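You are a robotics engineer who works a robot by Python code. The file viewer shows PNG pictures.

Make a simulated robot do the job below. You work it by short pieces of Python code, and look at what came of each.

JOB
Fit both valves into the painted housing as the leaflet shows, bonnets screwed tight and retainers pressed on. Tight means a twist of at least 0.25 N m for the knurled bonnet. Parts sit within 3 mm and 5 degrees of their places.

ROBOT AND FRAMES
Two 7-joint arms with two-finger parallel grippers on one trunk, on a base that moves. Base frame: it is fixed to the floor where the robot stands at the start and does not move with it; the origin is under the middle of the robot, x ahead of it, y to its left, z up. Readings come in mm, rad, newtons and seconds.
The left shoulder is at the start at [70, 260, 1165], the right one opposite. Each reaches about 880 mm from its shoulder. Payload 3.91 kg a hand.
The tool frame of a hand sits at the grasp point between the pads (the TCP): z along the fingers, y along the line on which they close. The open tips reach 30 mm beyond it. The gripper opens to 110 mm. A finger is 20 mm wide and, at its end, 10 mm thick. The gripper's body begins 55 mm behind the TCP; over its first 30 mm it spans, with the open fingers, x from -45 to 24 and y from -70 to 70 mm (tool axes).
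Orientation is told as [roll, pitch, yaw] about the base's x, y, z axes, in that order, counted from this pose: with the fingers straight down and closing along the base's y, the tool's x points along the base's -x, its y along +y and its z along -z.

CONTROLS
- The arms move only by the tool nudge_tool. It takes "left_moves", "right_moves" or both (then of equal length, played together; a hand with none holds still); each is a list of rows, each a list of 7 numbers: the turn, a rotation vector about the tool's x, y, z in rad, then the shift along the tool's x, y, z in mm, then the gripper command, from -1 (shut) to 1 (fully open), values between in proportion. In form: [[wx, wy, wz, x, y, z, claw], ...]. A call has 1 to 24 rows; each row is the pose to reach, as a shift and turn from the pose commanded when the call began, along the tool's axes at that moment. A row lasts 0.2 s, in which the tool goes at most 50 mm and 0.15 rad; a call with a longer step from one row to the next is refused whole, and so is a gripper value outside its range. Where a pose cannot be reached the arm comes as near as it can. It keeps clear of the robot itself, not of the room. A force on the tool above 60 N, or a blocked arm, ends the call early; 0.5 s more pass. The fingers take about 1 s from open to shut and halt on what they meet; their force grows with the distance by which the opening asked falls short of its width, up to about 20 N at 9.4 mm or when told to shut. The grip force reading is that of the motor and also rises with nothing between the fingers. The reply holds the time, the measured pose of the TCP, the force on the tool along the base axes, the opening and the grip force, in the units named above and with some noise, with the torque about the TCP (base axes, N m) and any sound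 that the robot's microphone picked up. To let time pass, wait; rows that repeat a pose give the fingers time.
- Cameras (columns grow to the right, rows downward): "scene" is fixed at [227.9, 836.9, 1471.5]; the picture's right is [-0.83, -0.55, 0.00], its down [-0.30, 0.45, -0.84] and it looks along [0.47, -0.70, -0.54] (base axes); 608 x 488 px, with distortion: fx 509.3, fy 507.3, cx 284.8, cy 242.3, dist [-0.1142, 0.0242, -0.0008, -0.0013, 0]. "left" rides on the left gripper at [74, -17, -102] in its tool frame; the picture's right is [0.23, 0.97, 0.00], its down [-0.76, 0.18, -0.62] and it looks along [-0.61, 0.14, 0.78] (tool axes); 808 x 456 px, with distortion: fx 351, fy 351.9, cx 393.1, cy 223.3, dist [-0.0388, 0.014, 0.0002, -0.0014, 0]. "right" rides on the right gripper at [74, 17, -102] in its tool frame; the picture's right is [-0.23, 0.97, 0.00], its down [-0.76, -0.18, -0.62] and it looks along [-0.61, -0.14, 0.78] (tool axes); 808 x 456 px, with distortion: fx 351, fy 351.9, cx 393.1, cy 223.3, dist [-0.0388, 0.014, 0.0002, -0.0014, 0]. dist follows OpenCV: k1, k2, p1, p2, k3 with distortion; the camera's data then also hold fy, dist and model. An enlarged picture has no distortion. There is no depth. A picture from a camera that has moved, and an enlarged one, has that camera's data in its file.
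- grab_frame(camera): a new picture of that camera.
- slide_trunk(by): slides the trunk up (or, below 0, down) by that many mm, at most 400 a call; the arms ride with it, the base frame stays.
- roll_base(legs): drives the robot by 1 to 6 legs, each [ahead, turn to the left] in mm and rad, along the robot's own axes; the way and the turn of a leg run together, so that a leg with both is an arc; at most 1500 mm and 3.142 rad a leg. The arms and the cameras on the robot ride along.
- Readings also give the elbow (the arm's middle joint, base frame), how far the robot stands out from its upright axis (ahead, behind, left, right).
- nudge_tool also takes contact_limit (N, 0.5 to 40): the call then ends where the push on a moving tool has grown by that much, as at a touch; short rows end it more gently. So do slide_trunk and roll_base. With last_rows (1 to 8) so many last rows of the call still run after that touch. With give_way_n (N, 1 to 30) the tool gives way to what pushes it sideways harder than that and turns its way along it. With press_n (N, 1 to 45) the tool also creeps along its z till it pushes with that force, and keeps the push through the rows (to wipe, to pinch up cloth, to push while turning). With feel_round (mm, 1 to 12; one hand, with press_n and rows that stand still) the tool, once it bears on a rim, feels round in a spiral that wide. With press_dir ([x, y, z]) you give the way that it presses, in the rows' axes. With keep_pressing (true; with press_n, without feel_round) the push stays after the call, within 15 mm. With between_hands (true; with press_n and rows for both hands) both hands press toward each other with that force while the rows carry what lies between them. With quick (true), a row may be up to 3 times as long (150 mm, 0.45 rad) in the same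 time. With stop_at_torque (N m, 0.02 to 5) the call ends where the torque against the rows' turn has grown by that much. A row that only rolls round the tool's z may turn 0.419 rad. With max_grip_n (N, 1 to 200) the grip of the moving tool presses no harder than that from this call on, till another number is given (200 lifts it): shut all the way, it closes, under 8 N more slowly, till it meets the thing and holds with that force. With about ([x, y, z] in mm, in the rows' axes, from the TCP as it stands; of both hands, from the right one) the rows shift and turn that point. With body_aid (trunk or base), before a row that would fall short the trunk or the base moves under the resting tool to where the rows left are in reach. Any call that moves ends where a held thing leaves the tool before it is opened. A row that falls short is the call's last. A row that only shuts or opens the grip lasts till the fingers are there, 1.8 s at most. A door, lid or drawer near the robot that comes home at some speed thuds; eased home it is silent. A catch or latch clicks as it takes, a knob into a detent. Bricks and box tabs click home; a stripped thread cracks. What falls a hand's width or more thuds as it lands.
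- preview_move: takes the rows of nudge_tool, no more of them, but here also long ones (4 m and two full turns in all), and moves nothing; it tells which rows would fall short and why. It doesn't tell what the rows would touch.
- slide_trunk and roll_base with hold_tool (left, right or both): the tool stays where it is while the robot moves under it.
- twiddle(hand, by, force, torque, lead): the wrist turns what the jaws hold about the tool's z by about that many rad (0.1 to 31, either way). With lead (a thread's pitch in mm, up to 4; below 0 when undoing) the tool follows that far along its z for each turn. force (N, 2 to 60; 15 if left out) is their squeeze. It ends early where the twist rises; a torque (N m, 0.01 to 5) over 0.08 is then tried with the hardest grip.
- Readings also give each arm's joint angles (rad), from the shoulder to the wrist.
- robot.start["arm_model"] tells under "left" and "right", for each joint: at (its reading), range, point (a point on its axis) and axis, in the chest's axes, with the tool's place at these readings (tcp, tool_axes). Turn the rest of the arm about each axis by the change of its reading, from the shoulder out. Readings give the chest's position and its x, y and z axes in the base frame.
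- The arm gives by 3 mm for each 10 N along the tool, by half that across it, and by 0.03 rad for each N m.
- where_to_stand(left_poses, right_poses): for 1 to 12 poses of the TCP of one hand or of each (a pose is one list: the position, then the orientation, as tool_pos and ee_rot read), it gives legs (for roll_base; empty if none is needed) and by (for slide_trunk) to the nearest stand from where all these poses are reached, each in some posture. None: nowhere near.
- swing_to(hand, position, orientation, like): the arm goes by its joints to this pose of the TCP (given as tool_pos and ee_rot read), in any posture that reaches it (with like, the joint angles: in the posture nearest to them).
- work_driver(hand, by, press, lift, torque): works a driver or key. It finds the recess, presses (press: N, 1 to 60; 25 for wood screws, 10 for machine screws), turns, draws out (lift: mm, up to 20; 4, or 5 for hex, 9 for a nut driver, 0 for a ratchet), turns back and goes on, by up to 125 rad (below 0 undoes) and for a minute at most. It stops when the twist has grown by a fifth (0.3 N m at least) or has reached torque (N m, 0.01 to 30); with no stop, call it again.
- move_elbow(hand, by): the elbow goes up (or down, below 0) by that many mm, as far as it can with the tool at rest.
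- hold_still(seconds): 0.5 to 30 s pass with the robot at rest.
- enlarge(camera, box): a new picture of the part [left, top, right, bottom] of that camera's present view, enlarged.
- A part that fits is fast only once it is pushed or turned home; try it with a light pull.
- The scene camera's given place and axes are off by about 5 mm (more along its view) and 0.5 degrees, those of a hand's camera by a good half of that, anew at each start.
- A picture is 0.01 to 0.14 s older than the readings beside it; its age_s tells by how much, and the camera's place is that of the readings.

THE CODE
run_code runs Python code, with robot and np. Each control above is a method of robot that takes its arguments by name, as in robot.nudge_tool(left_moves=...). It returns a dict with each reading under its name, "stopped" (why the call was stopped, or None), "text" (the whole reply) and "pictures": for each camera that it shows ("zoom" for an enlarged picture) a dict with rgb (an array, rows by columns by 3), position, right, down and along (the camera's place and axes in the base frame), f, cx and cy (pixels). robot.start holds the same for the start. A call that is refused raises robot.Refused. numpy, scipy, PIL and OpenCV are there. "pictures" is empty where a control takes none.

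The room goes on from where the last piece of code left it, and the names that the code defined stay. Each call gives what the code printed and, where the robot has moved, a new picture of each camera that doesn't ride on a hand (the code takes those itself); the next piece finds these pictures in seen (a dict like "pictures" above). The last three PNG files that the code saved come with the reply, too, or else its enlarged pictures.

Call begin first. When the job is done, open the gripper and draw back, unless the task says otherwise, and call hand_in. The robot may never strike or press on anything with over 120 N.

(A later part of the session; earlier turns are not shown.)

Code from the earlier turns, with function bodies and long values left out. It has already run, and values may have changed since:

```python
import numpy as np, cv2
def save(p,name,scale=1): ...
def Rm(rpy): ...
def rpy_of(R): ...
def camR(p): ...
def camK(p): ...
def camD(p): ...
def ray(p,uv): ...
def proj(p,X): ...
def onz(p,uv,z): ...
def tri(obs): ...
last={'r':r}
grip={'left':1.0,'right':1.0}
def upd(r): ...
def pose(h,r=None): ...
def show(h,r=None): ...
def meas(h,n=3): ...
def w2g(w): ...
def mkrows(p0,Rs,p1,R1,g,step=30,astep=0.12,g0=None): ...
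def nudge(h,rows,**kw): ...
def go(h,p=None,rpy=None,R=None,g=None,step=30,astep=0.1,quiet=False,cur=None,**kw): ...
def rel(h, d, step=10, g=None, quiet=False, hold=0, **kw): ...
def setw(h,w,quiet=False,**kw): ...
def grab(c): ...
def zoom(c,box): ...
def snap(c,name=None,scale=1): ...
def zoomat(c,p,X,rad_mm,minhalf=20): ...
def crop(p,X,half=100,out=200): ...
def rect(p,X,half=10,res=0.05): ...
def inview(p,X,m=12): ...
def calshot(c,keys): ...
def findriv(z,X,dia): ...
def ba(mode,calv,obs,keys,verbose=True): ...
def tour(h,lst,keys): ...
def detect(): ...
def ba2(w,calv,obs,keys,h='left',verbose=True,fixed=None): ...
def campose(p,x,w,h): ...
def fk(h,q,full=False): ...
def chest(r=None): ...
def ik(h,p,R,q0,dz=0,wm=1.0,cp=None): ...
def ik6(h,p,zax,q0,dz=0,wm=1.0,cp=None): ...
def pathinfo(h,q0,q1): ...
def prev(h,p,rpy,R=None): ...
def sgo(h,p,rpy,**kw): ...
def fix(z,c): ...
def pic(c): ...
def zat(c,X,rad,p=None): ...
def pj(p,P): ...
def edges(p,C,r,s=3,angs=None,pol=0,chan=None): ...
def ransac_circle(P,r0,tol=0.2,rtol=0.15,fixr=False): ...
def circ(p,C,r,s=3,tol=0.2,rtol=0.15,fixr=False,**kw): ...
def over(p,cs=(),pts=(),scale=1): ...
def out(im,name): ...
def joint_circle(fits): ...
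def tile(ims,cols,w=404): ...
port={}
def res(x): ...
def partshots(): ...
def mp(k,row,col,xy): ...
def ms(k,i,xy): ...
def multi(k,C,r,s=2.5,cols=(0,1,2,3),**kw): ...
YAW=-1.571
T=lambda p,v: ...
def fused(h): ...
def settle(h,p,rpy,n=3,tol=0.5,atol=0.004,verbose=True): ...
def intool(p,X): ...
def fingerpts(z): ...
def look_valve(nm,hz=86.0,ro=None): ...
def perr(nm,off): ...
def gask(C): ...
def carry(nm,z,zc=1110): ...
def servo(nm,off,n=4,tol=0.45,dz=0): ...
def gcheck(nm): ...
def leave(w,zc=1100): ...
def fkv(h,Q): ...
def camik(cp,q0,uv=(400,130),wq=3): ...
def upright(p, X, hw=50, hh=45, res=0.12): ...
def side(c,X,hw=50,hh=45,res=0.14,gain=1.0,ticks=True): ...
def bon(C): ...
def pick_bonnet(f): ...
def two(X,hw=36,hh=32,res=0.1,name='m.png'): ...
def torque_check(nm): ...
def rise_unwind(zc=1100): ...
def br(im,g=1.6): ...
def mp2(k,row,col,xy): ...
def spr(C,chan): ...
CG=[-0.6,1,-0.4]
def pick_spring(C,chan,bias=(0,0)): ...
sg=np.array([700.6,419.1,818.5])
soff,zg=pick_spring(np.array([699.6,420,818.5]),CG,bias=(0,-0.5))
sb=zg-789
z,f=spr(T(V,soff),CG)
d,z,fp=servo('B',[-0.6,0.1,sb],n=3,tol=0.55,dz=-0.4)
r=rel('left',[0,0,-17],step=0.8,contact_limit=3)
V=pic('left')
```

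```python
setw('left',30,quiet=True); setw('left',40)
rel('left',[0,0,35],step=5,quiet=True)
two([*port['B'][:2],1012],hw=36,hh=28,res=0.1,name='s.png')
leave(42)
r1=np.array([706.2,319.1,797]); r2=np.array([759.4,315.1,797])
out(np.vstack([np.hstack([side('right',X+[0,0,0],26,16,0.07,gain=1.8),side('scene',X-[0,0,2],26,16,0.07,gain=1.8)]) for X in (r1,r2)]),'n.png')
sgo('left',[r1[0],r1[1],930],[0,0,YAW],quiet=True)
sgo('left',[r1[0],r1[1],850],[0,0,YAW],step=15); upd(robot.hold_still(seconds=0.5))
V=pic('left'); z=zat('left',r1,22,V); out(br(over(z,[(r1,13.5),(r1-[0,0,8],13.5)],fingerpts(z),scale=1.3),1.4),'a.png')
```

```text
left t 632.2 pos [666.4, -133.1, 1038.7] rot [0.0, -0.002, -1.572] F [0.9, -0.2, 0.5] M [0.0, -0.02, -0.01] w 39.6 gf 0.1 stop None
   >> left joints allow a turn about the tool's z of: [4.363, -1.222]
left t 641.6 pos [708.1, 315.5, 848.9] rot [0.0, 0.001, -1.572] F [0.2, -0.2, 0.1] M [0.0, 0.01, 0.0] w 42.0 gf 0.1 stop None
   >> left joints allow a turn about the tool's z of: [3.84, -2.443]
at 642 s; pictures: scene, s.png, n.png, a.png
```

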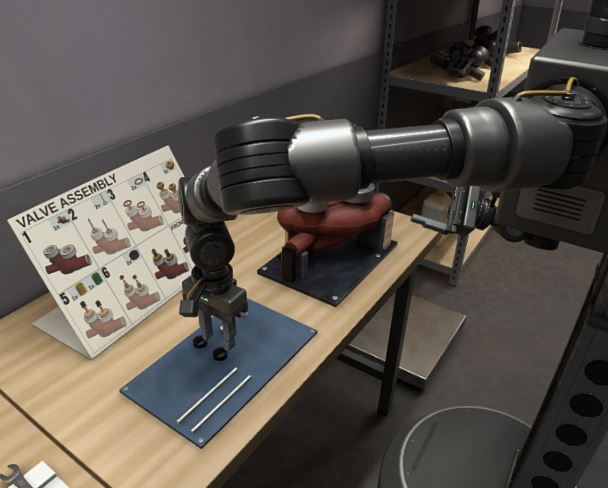

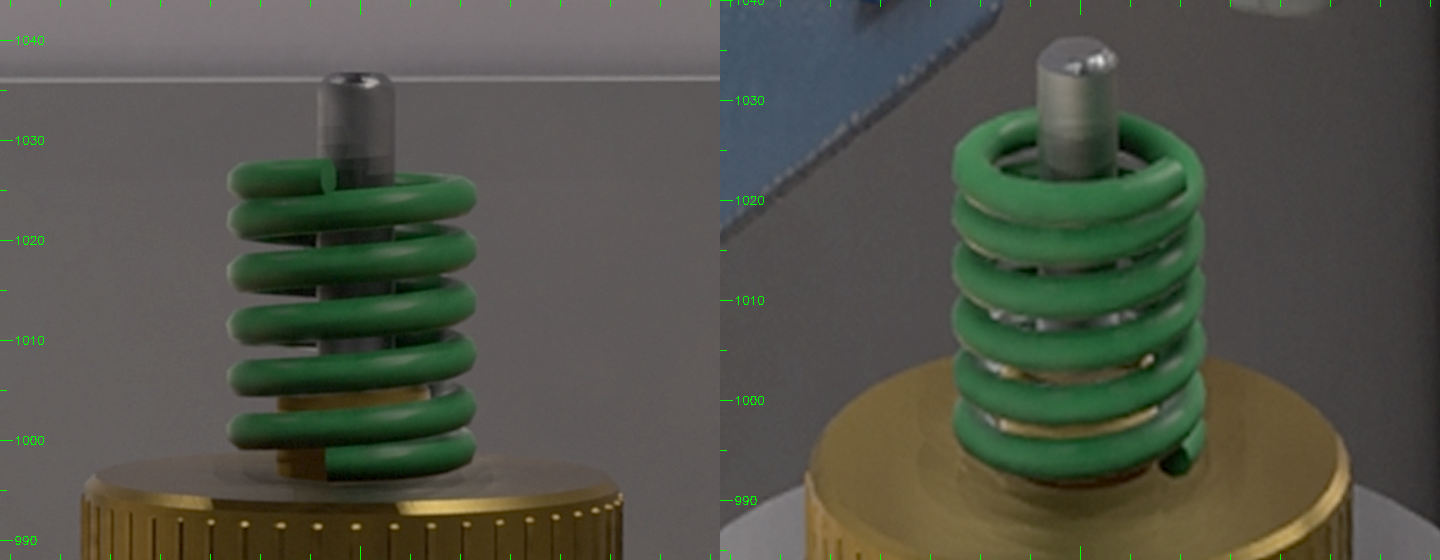

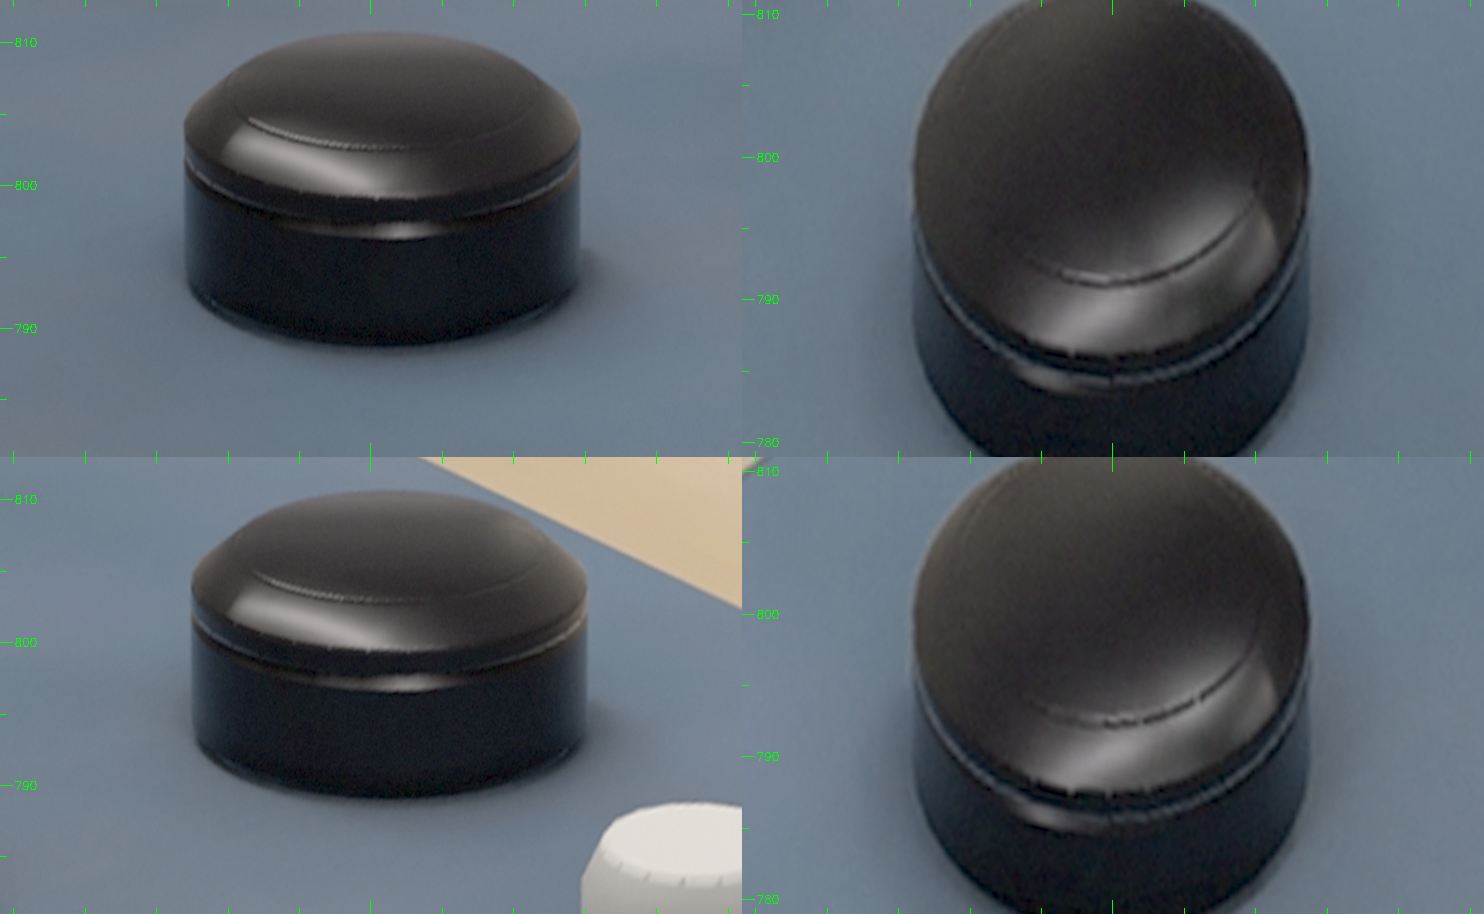

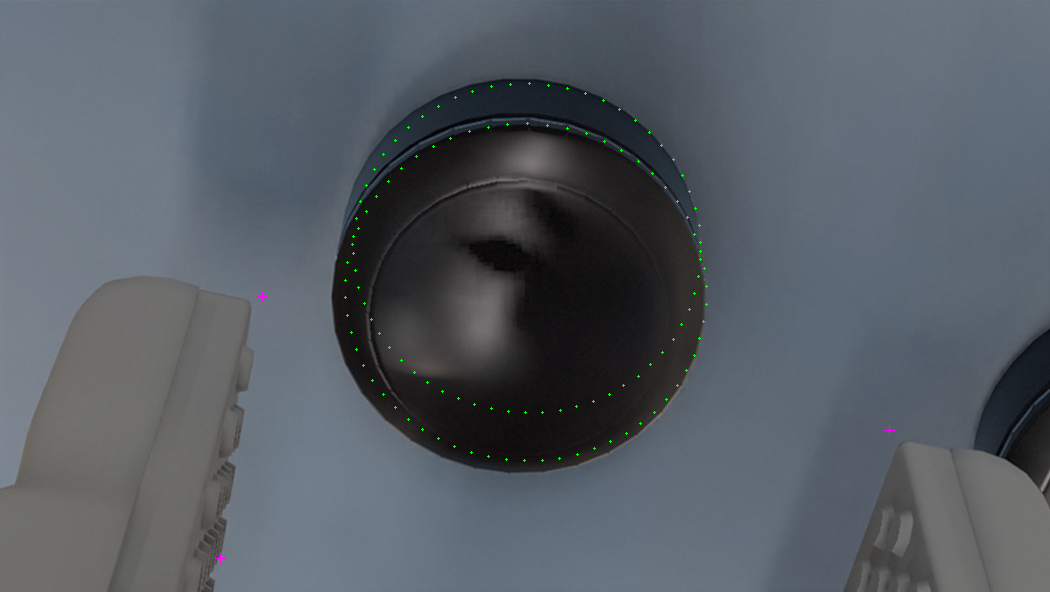

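```python
def ret(C,angs=np.arange(175,366,2)):
    V=pic('left'); z=zat('left',C,22,V); f=circ(z,C,13.85,s=3,tol=0.12,angs=angs,pol=1,fixr=True)
    print('ret',f[0],round(f[1],2),len(f[2]),'tool',V['tcp'],rpy_of(V['Rt']),'in tool',intool(V,f[0])); return z,f
def pick_ret(C):
    setw('left',38,quiet=True)
    z,f=ret(C); 
    go('left',[f[0][0],f[0][1],840],[0,0,YAW],cur=(z['tcp'],z['Rt']),step=5,quiet=True); upd(robot.hold_still(seconds=0.5))
    z,f=ret(f[0]); d=f[0]-z['tcp']
    r=rel('left',[d[0],d[1],821.3-z['tcp'][2]],step=3,contact_limit=3,hold=1)
    for i in range(3):
        upd(robot.hold_still(seconds=0.5)); z,f=ret(f[0]); o=intool(z,f[0])
        if (abs(z['tcp'][2]-821)<1.0 and np.hypot(*o[:2])<0.9) or i==2: break
        d=(np.array([f[0][0],f[0][1],821])-z['tcp'])*0.7; rel('left',d,step=2,hold=1,quiet=True,contact_limit=3)
    za=z
    setw('left',32,quiet=True); setw('left',0,max_grip_n=20)
    V=pic('left'); so=intool(V,f[0]); zg=V['tcp'][2]; print(V['tcp'],rpy_of(V['Rt']))
    rel('left',[0,0,22],step=3)
    V=pic('left'); z,f=ret(T(V,so),np.arange(225,316,2))
    out(br(tile([over(za),over(z,[f[:2]])],2,750),1.4),'m.png'); out(np.hstack([side('right',f[0],30,22,0.1,gain=1.6),side('scene',f[0]-[0,0,3],30,22,0.1,gain=1.6)]),'n.png')
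    return intool(z,f[0]),zg
roff,zg=pick_ret(np.array([706,319,799.3]))
```

```text
ret [705.642 319.832 799.3  ] 13.85 91 tool [709.094 315.992 849.303] [ 0.002 -0.001 -1.569] in tool [ 3.896 -3.531 49.994]
ret [705.67  319.141 799.3  ] 13.85 96 tool [705.325 320.15  840.545] [ 0.001 -0.001 -1.57 ] in tool [-0.967  0.299 41.246]
left t 646.1 pos [705.1, 321.0, 820.2] rot [0.001, -0.001, -1.57] F [0.4, -0.1, -0.4] M [0.0, 0.03, -0.01] w 37.7 gf 0.1 stop None
   >> left joints allow a turn about the tool's z of: [3.665, -2.443]
ret [705.219 319.308 799.3  ] 13.85 96 tool [705.318 320.717 820.745] [ 0.001 -0.001 -1.569] in tool [-1.389 -0.125 21.446]
ret [705.78  319.412 799.3  ] 13.85 96 tool [705.602 319.578 821.961] [ 0.002 -0.001 -1.57 ] in tool [-0.153  0.131 22.661]
left t 649.0 pos [704.9, 319.5, 821.1] rot [0.001, -0.001, -1.57] F [-0.9, -0.2, 1.1] M [0.0, -0.01, -0.04] w 27.3 gf 20.5 stop None
   >> left joints allow a turn about the tool's z of: [3.665, -2.443]
[705.691 319.765 821.768] [ 0.002 -0.001 -1.57 ]
left t 651.3 pos [703.3, 318.7, 843.8] rot [0.001, -0.001, -1.57] F [-0.1, 0.4, -0.4] M [-0.01, -0.04, 0.0] w 27.3 gf 20.4 stop None
   >> left joints allow a turn about the tool's z of: [3.84, -2.443]
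ret [704.417 318.484 821.408] 13.85 46 tool [704.245 318.851 843.876] [ 0.001 -0.001 -1.57 ] in tool [-0.337  0.138 22.469]
at 651 s; pictures: scene, m.png, n.png
```

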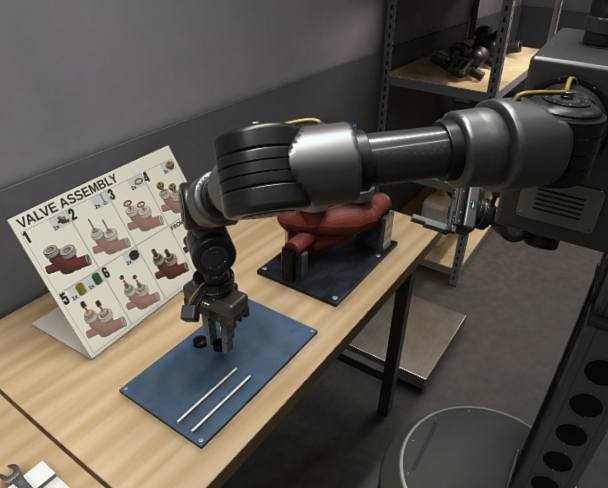

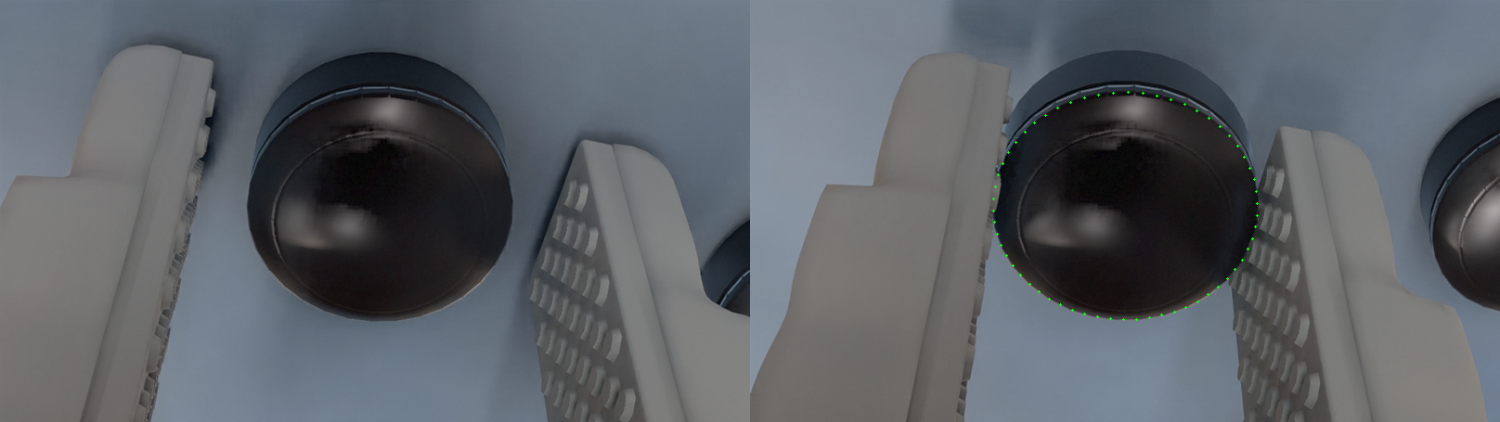

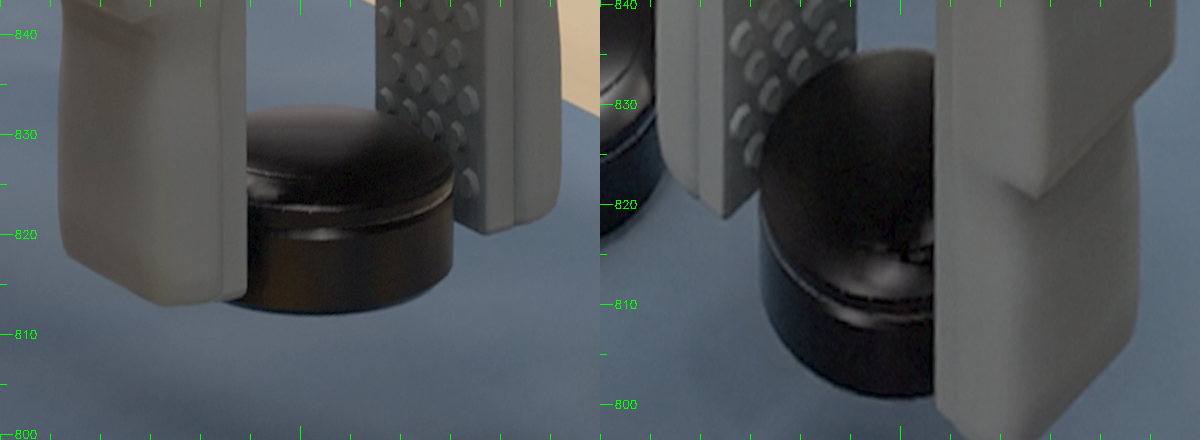

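```python
rb=zg-789
carry('A',1118,zc=1120)
V=pic('left'); out(side('right',T(V,[0,0,28]),24,16,0.05,gain=2.4),'n.png')
sgo('left',[721.8,-37,1072],[0.001,-0.001,YAW],step=8); settle('left',[721.8,-36.6,1071.5],[0.001,-0.001,YAW],n=1)
two([*port['A'][:2],1036],hw=26,hh=20,res=0.07)
```

```text
left t 657.7 pos [722.0, -36.1, 1118.6] rot [0.001, -0.001, -1.57] F [-0.2, 0.4, -1.1] M [0.02, 0.0, -0.01] w 27.3 gf 20.7 stop None
   >> left joints allow a turn about the tool's z of: [4.712, -1.571]
left t 659.8 pos [723.1, -37.2, 1069.9] rot [0.0, -0.001, -1.579] F [0.0, -0.1, -0.8] M [0.01, 0.01, 0.01] w 27.3 gf 19.9 stop None
   >> left joints allow a turn about the tool's z of: [4.712, -1.571]
settled [ 722.117  -37.621 1073.118] [ 0.002 -0.001 -1.569] iters 1
at 661 s; pictures: scene, n.png, m.png
```

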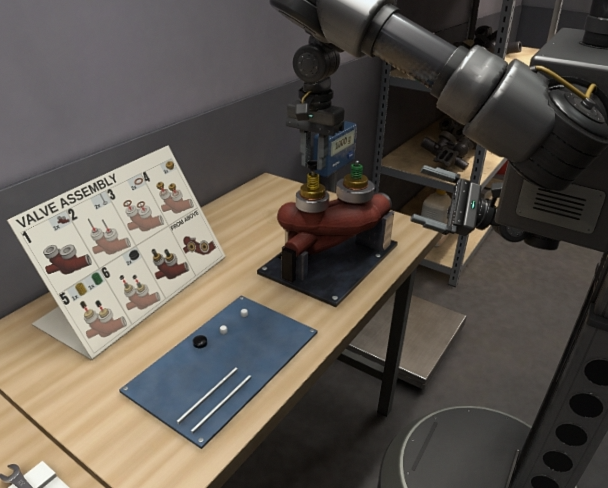

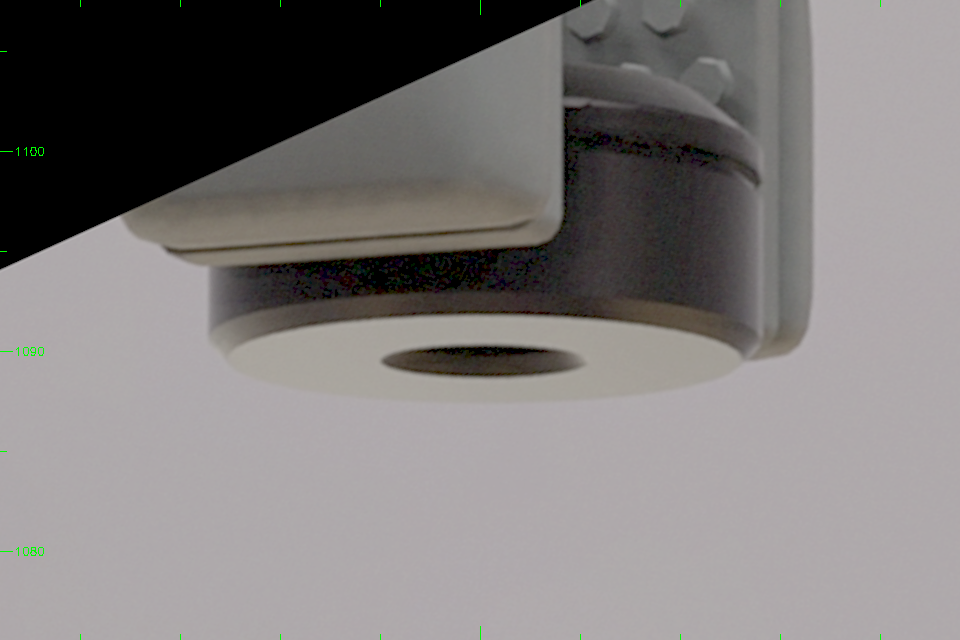

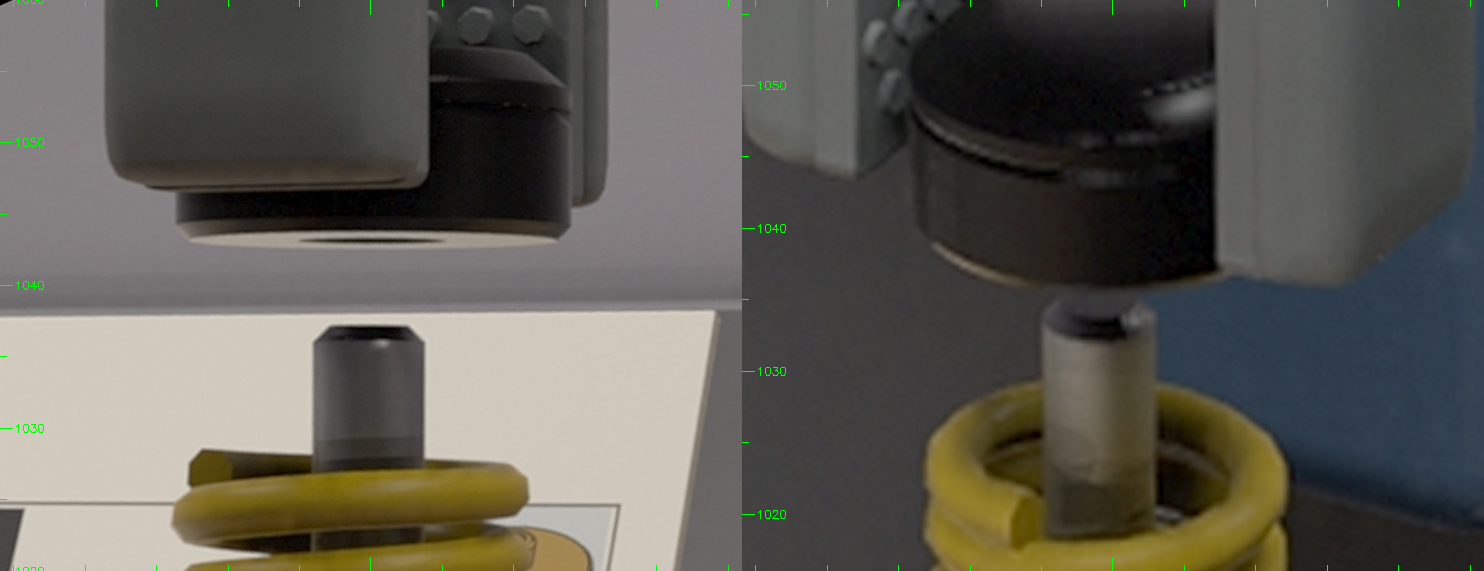

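```python
rel('left',[0.5,0.2,-3],step=1,hold=2)
two([*port['A'][:2],1036],hw=26,hh=20,res=0.07,name='n.png')
r=rel('left',[0,0,-13],step=0.6,contact_limit=4)
two([*port['A'][:2],1032],hw=26,hh=20,res=0.07)
```

```text
left t 662.6 pos [722.3, -38.6, 1068.1] rot [0.001, -0.001, -1.569] F [-0.3, 0.1, 0.0] M [0.01, 0.02, -0.02] w 27.3 gf 20.3 stop None
   >> left joints allow a turn about the tool's z of: [4.712, -1.571]
left t 667.2 pos [721.2, -37.7, 1057.2] rot [0.002, -0.001, -1.569] F [-0.8, 0.3, 1.5] M [-0.01, 0.03, 0.01] w 27.3 gf 20.3 stop None
   >> left joints allow a turn about the tool's z of: [4.712, -1.571] | heard: snap
at 667 s; pictures: scene, n.png, m.png
```

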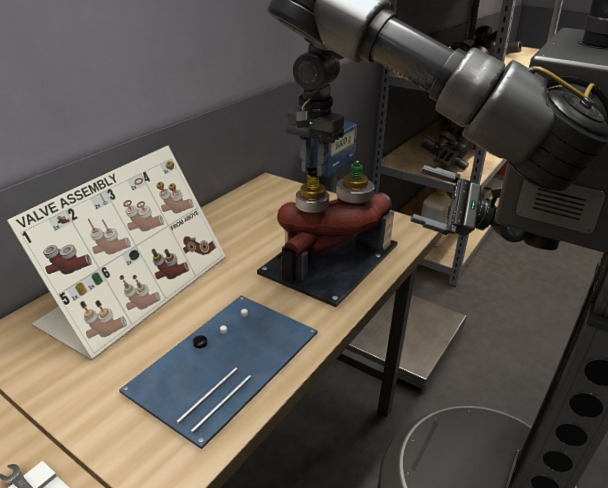

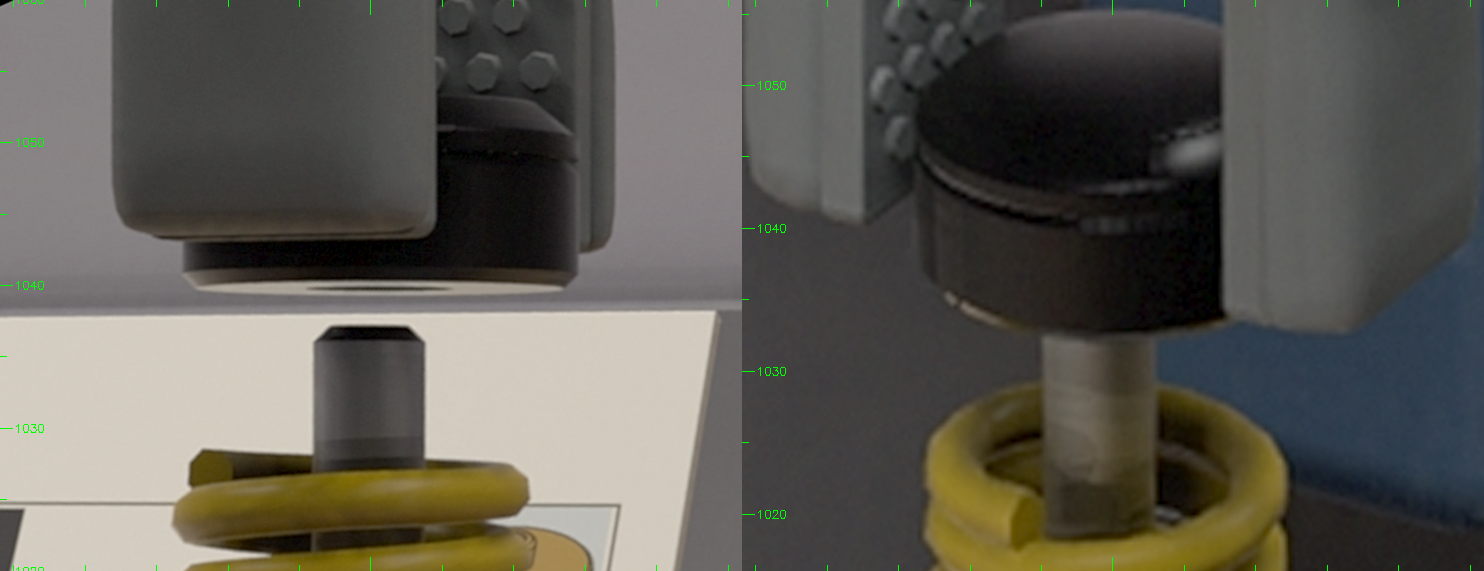

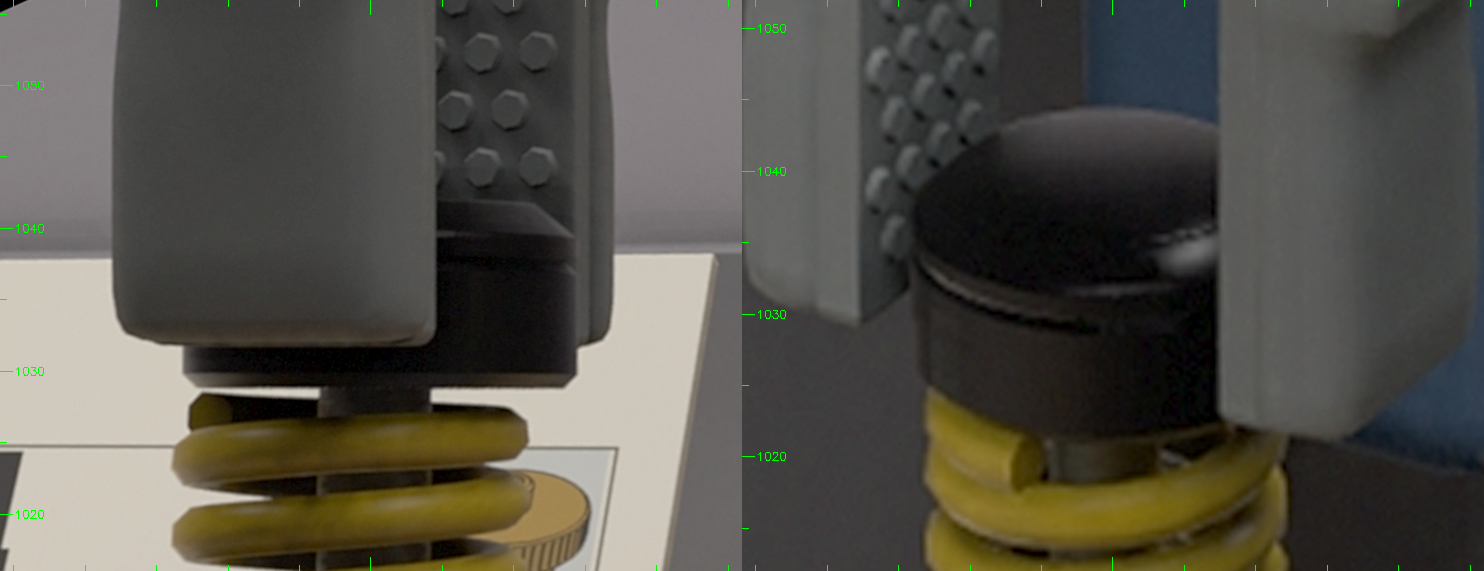

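```python
g=grip['left']
r=nudge('left',[[0,0,0,0,0,0,g]]*8,press_n=10); show('left')
two([*port['A'][:2],1032],hw=26,hh=20,res=0.07,name='n.png')
r=rel('left',[0,0,3],step=0.7,hold=2)
r=rel('left',[0,0,12],step=0.6,contact_limit=3)
two([*port['A'][:2],1032],hw=26,hh=20,res=0.07)
```

```text
left t 669.0 pos [722.0, -36.4, 1057.9] rot [0.007, 0.001, -1.568] F [1.8, 3.0, 8.5] M [0.05, -0.03, -0.02] w 27.3 gf 20.4 stop None
   >> left joints allow a turn about the tool's z of: [4.712, -1.571]
left t 670.5 pos [722.2, -36.3, 1057.9] rot [0.002, 0.0, -1.569] F [0.9, -0.3, 2.5] M [-0.01, -0.02, 0.0] w 27.3 gf 19.8 stop None
   >> left joints allow a turn about the tool's z of: [4.712, -1.571]
left t 675.0 pos [721.8, -36.7, 1067.1] rot [-0.001, 0.0, -1.567] F [-0.4, 0.6, -1.5] M [0.07, 0.0, -0.02] w 27.3 gf 20.1 stop stopped in row 20 (left hand): the force on the tool changed by as much as was asked; the commanded pose now lies on the row's line, as far along as the tool got
   >> left joints allow a turn about the tool's z of: [4.712, -1.571] | stopped in row 20 (left hand): the force on the tool changed by as much as was asked; the commanded pose now lies on the row's line, as far along as the tool got
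at 675 s; pictures: scene, n.png, m.png
```

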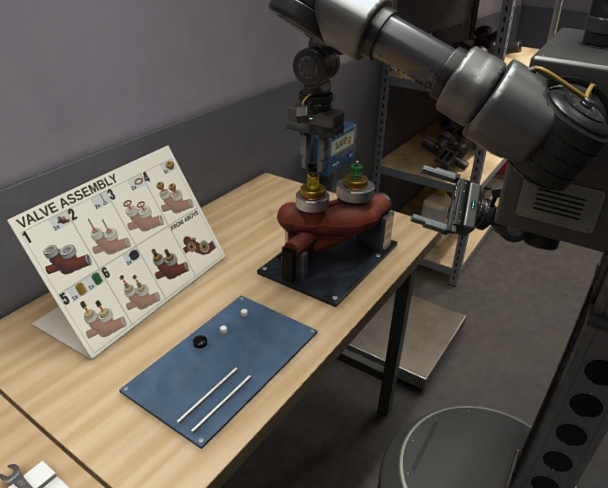

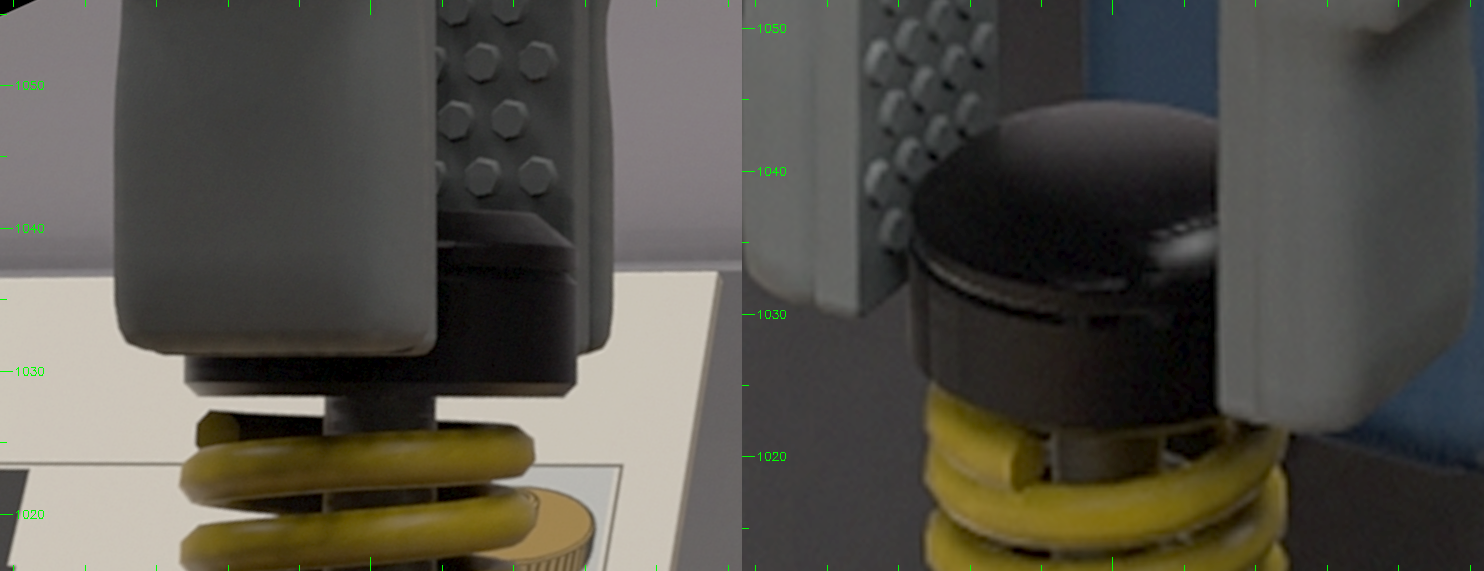

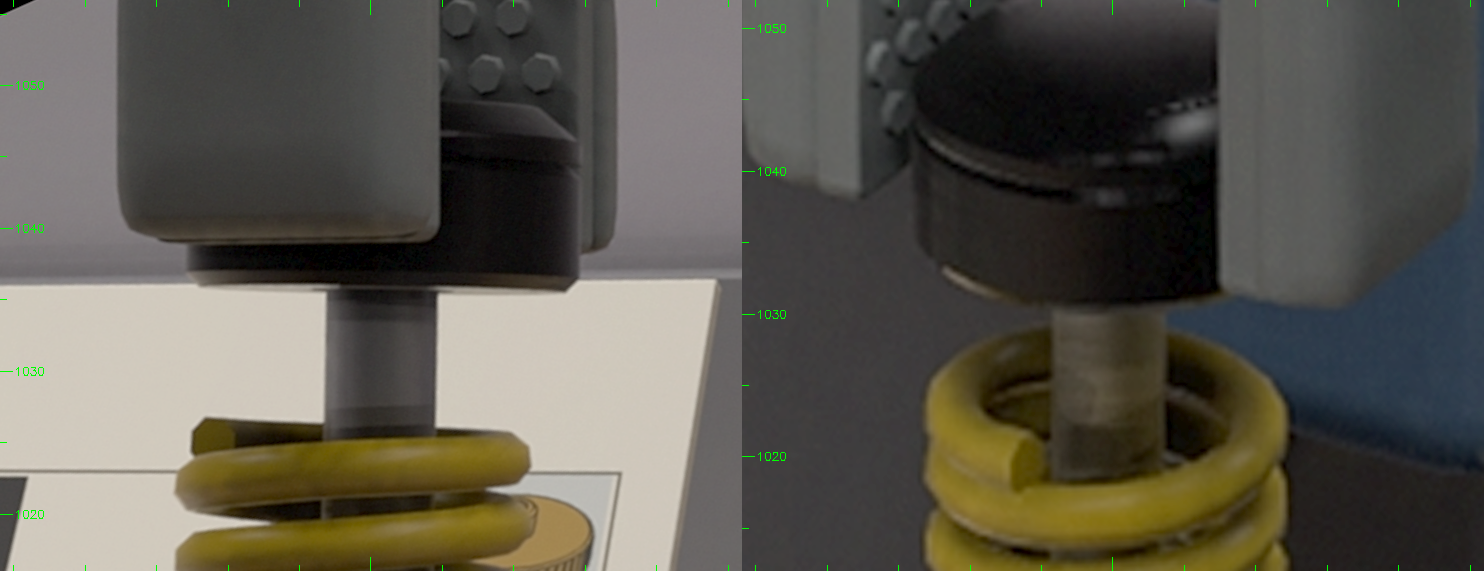

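```python
r=rel('left',[0,0.3,-14],step=0.6,contact_limit=5)
setw('left',33,quiet=True); setw('left',42)
rel('left',[0,0,30],step=5,quiet=True)
two([*port['A'][:2],1016],hw=36,hh=30,res=0.1,name='s.png')
leave(42,zc=1110)
sgo('left',[r2[0],r2[1],930],[0,0,YAW],quiet=True)
sgo('left',[r2[0],r2[1],852],[0,0,YAW],step=15); upd(robot.hold_still(seconds=0.5))
z,f=ret(np.array([759.2,315.2,799.3])); out(br(over(z,[f[:2]],fingerpts(z)),1.4),'a.png')
```

```text
left t 679.5 pos [721.5, -36.2, 1058.5] rot [0.003, -0.001, -1.568] F [0.0, 0.1, 0.1] M [0.0, -0.04, -0.01] w 27.3 gf 20.0 stop stopped in row 20 (left hand): the force on the tool changed by as much as was asked; the commanded pose now lies on the row's line, as far along as the tool got
   >> left joints allow a turn about the tool's z of: [4.712, -1.571] | stopped in row 20 (left hand): the force on the tool changed by as much as was asked; the commanded pose now lies on the row's line, as far along as the tool got
left t 680.6 pos [721.8, -36.3, 1058.2] rot [0.001, -0.001, -1.568] F [0.9, 0.6, -0.1] M [0.0, 0.03, 0.0] w 42.4 gf 0.1 stop None
   >> left joints allow a turn about the tool's z of: [4.712, -1.571]
left t 689.8 pos [757.4, 314.5, 852.9] rot [-0.002, -0.004, -1.577] F [0.7, 0.1, 0.6] M [0.0, -0.04, 0.02] w 42.4 gf 0.1 stop None
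   >> left joints allow a turn about the tool's z of: [3.665, -2.618]
ret [758.768 314.902 799.3  ] 13.85 96 tool [757.167 313.758 854.063] [-0.001 -0.004 -1.569] in tool [ 1.345  1.664 54.756]
at 690 s; pictures: scene, s.png, a.png
```

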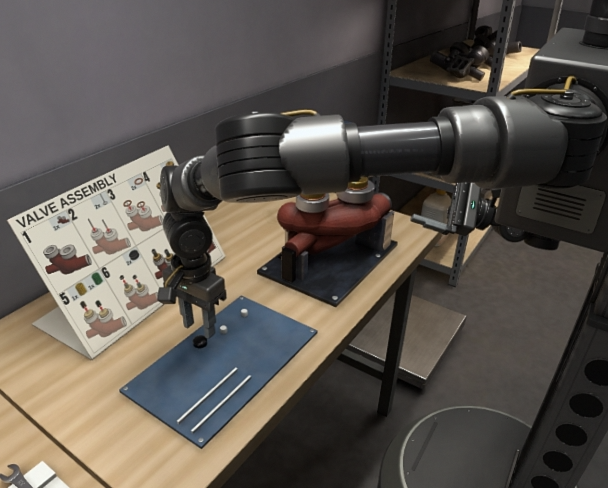

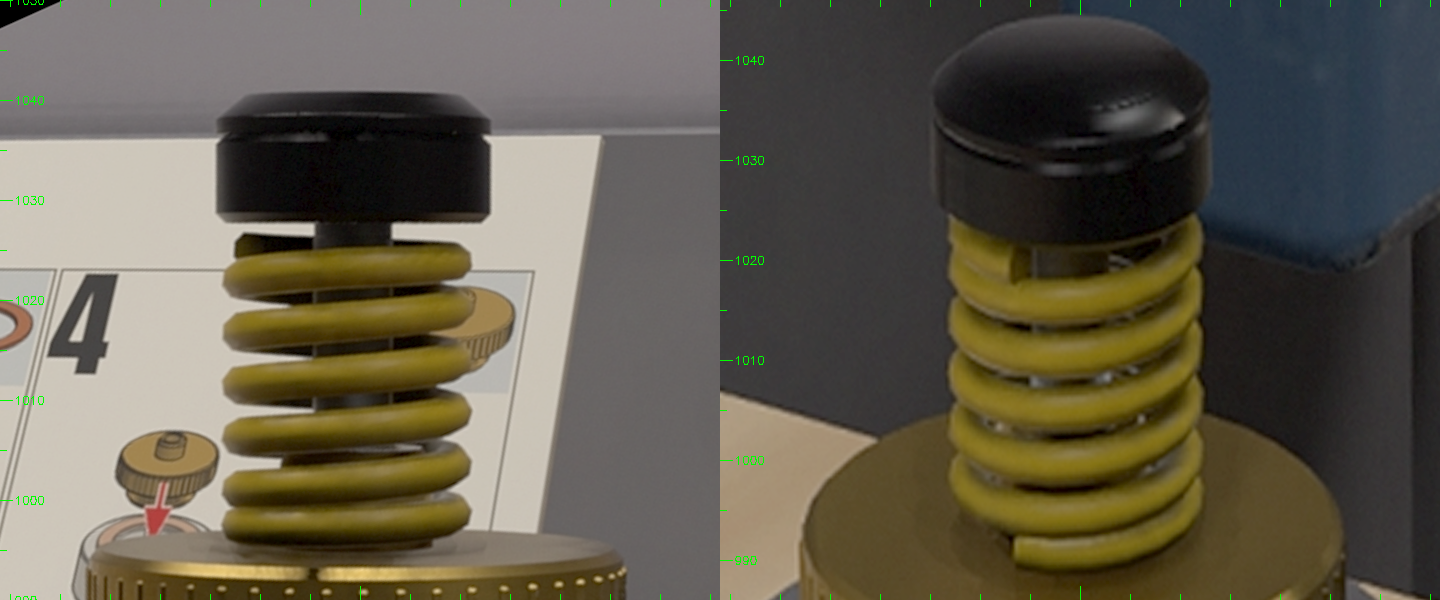

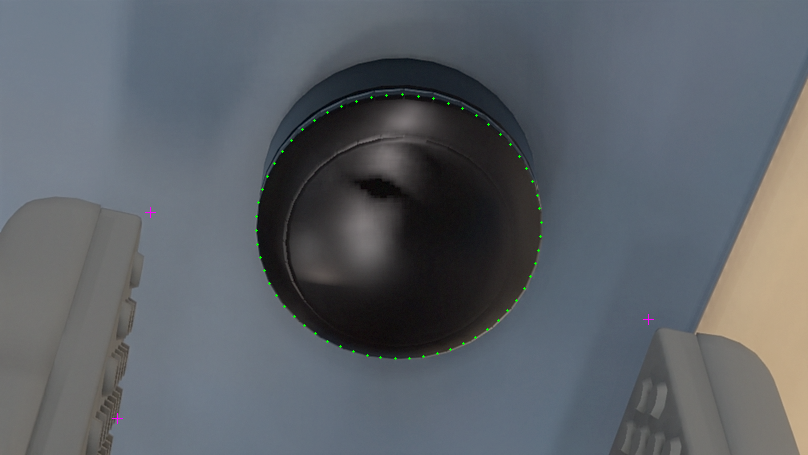

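```python
roff,zg=pick_ret(np.array([758.9,315.0,799.3])); rb=zg-789
assert abs(last['r']['left_gripper_width']-27.3)<1.5
carry('B',1085,zc=1120)
sgo('left',[666.3,-134.4,rb+1039.5],[0,0,YAW],step=5); settle('left',[666.3,-134.4,rb+1039],[0,0,YAW],n=1)
two([*port['B'][:2],1036],hw=26,hh=20,res=0.07,name='s.png')
```

```text
ret [758.82  314.913 799.3  ] 13.85 96 tool [757.27  313.95  853.924] [-0.001 -0.004 -1.569] in tool [ 1.167  1.613 54.618]
ret [760.597 315.39  799.3  ] 13.85 89 tool [761.074 315.125 839.779] [ 0.004  0.    -1.569] in tool [ 0.26  -0.638 40.477]
left t 694.1 pos [759.1, 315.9, 821.3] rot [0.003, -0.001, -1.567] F [0.6, 0.9, 0.7] M [-0.01, 0.01, 0.0] w 38.3 gf 0.0 stop None
   >> left joints allow a turn about the tool's z of: [3.665, -2.618]
ret [759.709 314.884 799.3  ] 13.85 96 tool [759.022 315.343 822.033] [ 0.004 -0.    -1.569] in tool [-0.461  0.591 22.736]
ret [759.674 314.867 799.3  ] 13.85 96 tool [759.228 315.689 821.834] [ 0.003  0.001 -1.568] in tool [-0.836  0.374 22.534]
ret [759.482 315.757 799.3  ] 13.85 88 tool [759.095 314.287 819.094] [ 0.003  0.001 -1.568] in tool [ 1.457  0.324 19.796]
left t 698.7 pos [759.4, 315.0, 818.5] rot [0.003, -0.001, -1.572] F [0.1, -0.2, 0.8] M [0.0, -0.02, 0.01] w 27.2 gf 20.1 stop None
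   >> left joints allow a turn about the tool's z of: [3.665, -2.793]
[759.318 314.5   818.895] [ 0.003 -0.001 -1.571]
left t 700.7 pos [760.9, 313.9, 840.8] rot [0.003, -0.001, -1.574] F [0.2, 0.2, -0.9] M [-0.01, 0.0, 0.0] w 27.2 gf 19.7 stop None
   >> left joints allow a turn about the tool's z of: [3.665, -2.618]
ret [760.722 314.59  822.35 ] 13.85 46 tool [760.679 313.59  841.945] [ 0.004 -0.    -1.574] in tool [ 1.007 -0.033 19.594]
left t 708.7 pos [668.3, -138.5, 1085.7] rot [0.001, 0.001, -1.574] F [0.5, 0.2, -1.1] M [-0.01, 0.0, 0.02] w 27.2 gf 19.9 stop None
   >> left joints allow a turn about the tool's z of: [4.189, -1.222]
left t 710.4 pos [666.0, -135.0, 1067.6] rot [0.0, 0.003, -1.574] F [-0.6, 0.6, -1.7] M [0.05, 0.01, -0.03] w 27.2 gf 20.4 stop None
   >> left joints allow a turn about the tool's z of: [4.363, -1.222]
settled [ 667.309 -134.577 1071.158] [ 0.     0.001 -1.574] iters 1
at 712 s; pictures: scene, m.png, n.png, s.png
```

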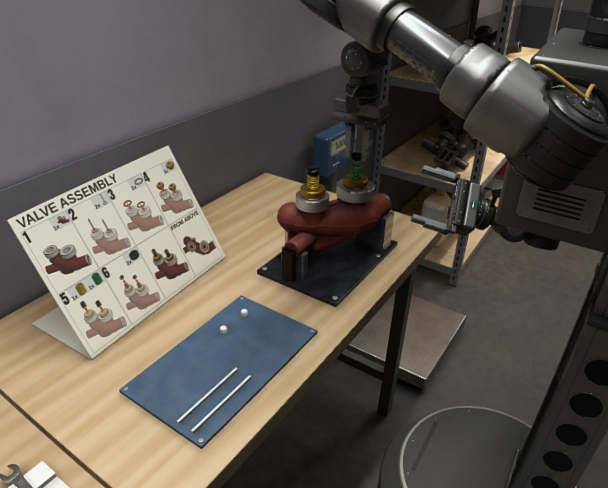

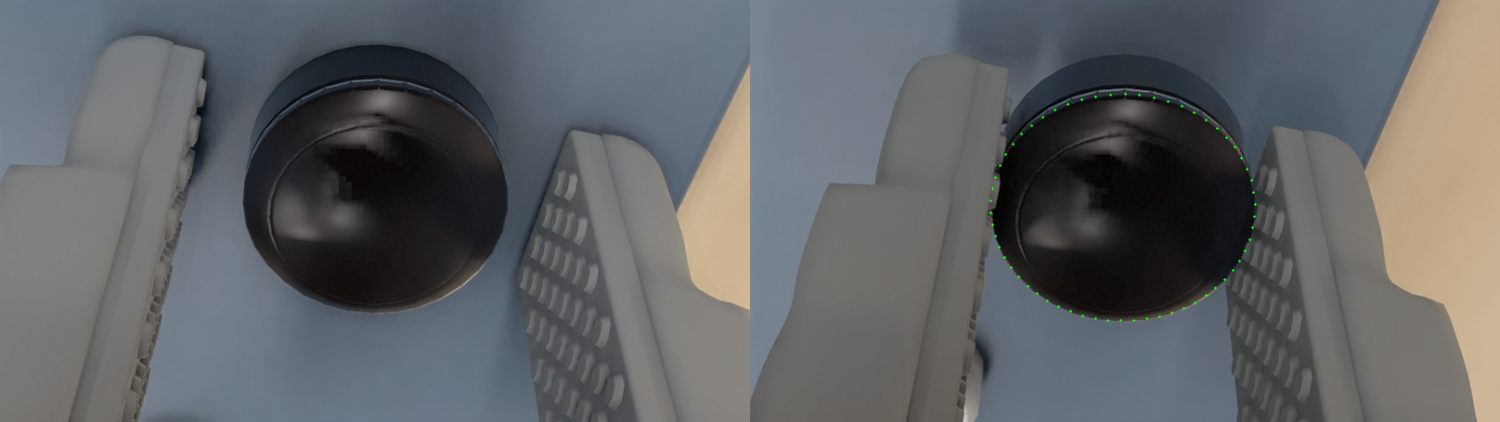

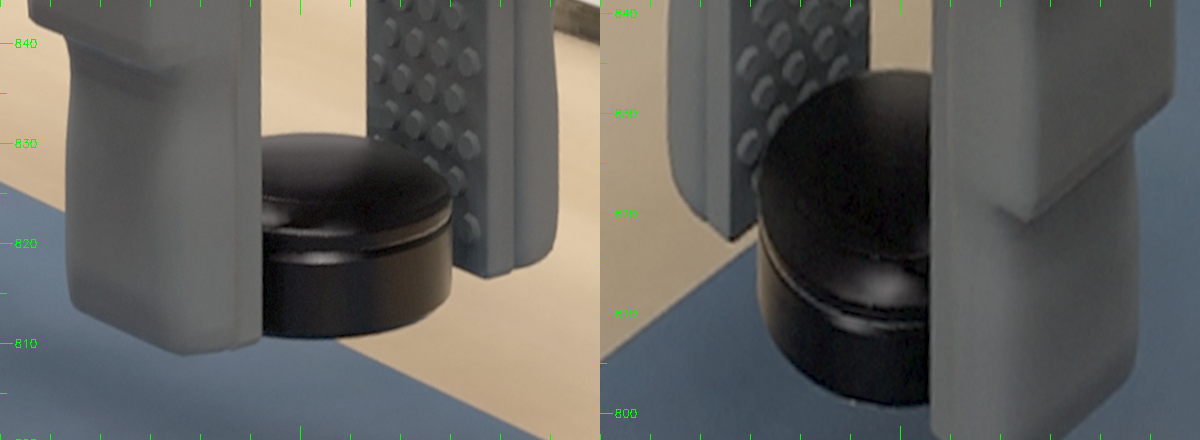

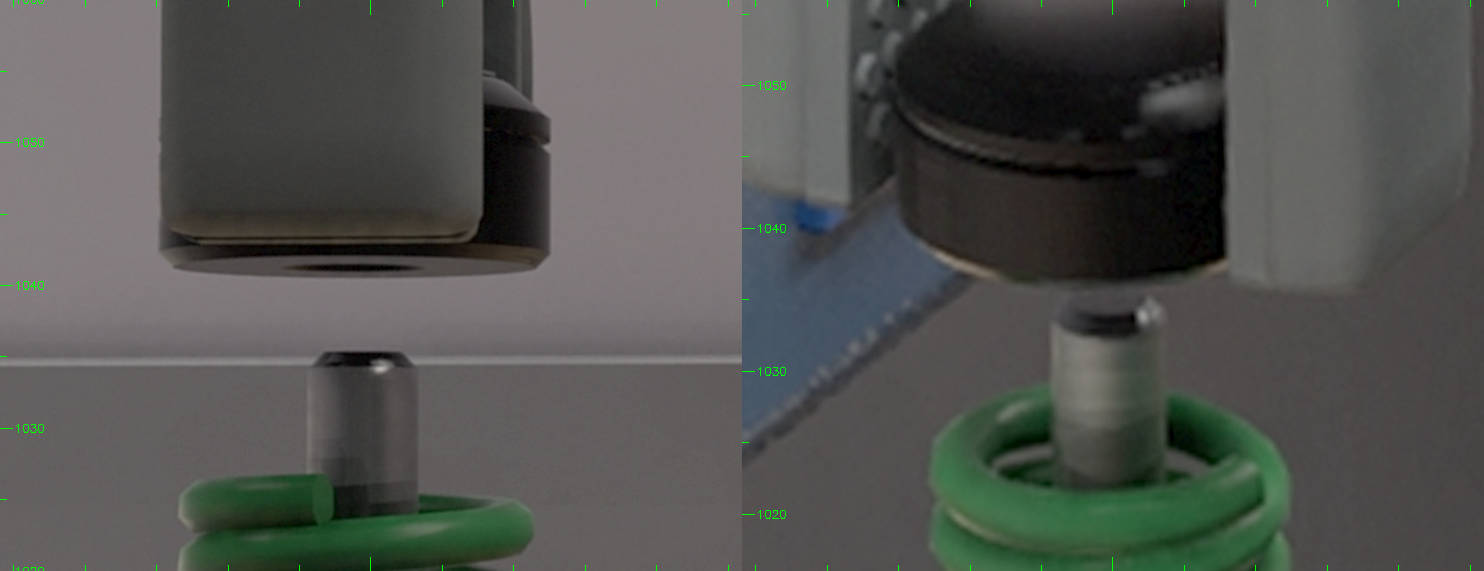

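```python
rel('left',[-0.8,-0.7,-3],step=1,hold=2)
two([*port['B'][:2],1036],hw=26,hh=20,res=0.07,name='n.png')
r=rel('left',[0,0,-13],step=0.6,contact_limit=4)
two([*port['B'][:2],1032],hw=26,hh=20,res=0.07)
```

```text
left t 713.4 pos [667.0, -135.2, 1067.6] rot [0.001, 0.003, -1.574] F [0.9, 0.7, -0.2] M [0.0, 0.02, 0.01] w 27.2 gf 20.0 stop None
   >> left joints allow a turn about the tool's z of: [4.363, -1.222]
left t 718.6 pos [666.2, -134.6, 1056.4] rot [0.001, 0.001, -1.574] F [-0.3, -0.1, -0.2] M [-0.02, -0.02, 0.0] w 27.2 gf 20.3 stop stopped in row 22 (left hand): the force on the tool changed by as much as was asked; the commanded pose now lies on the row's line, as far along as the tool got
   >> left joints allow a turn about the tool's z of: [4.538, -1.222] | heard: snap | stopped in row 22 (left hand): the force on the tool changed by as much as was asked; the commanded pose now lies on the row's line, as far along as the tool got
at 719 s; pictures: scene, n.png, m.png
```

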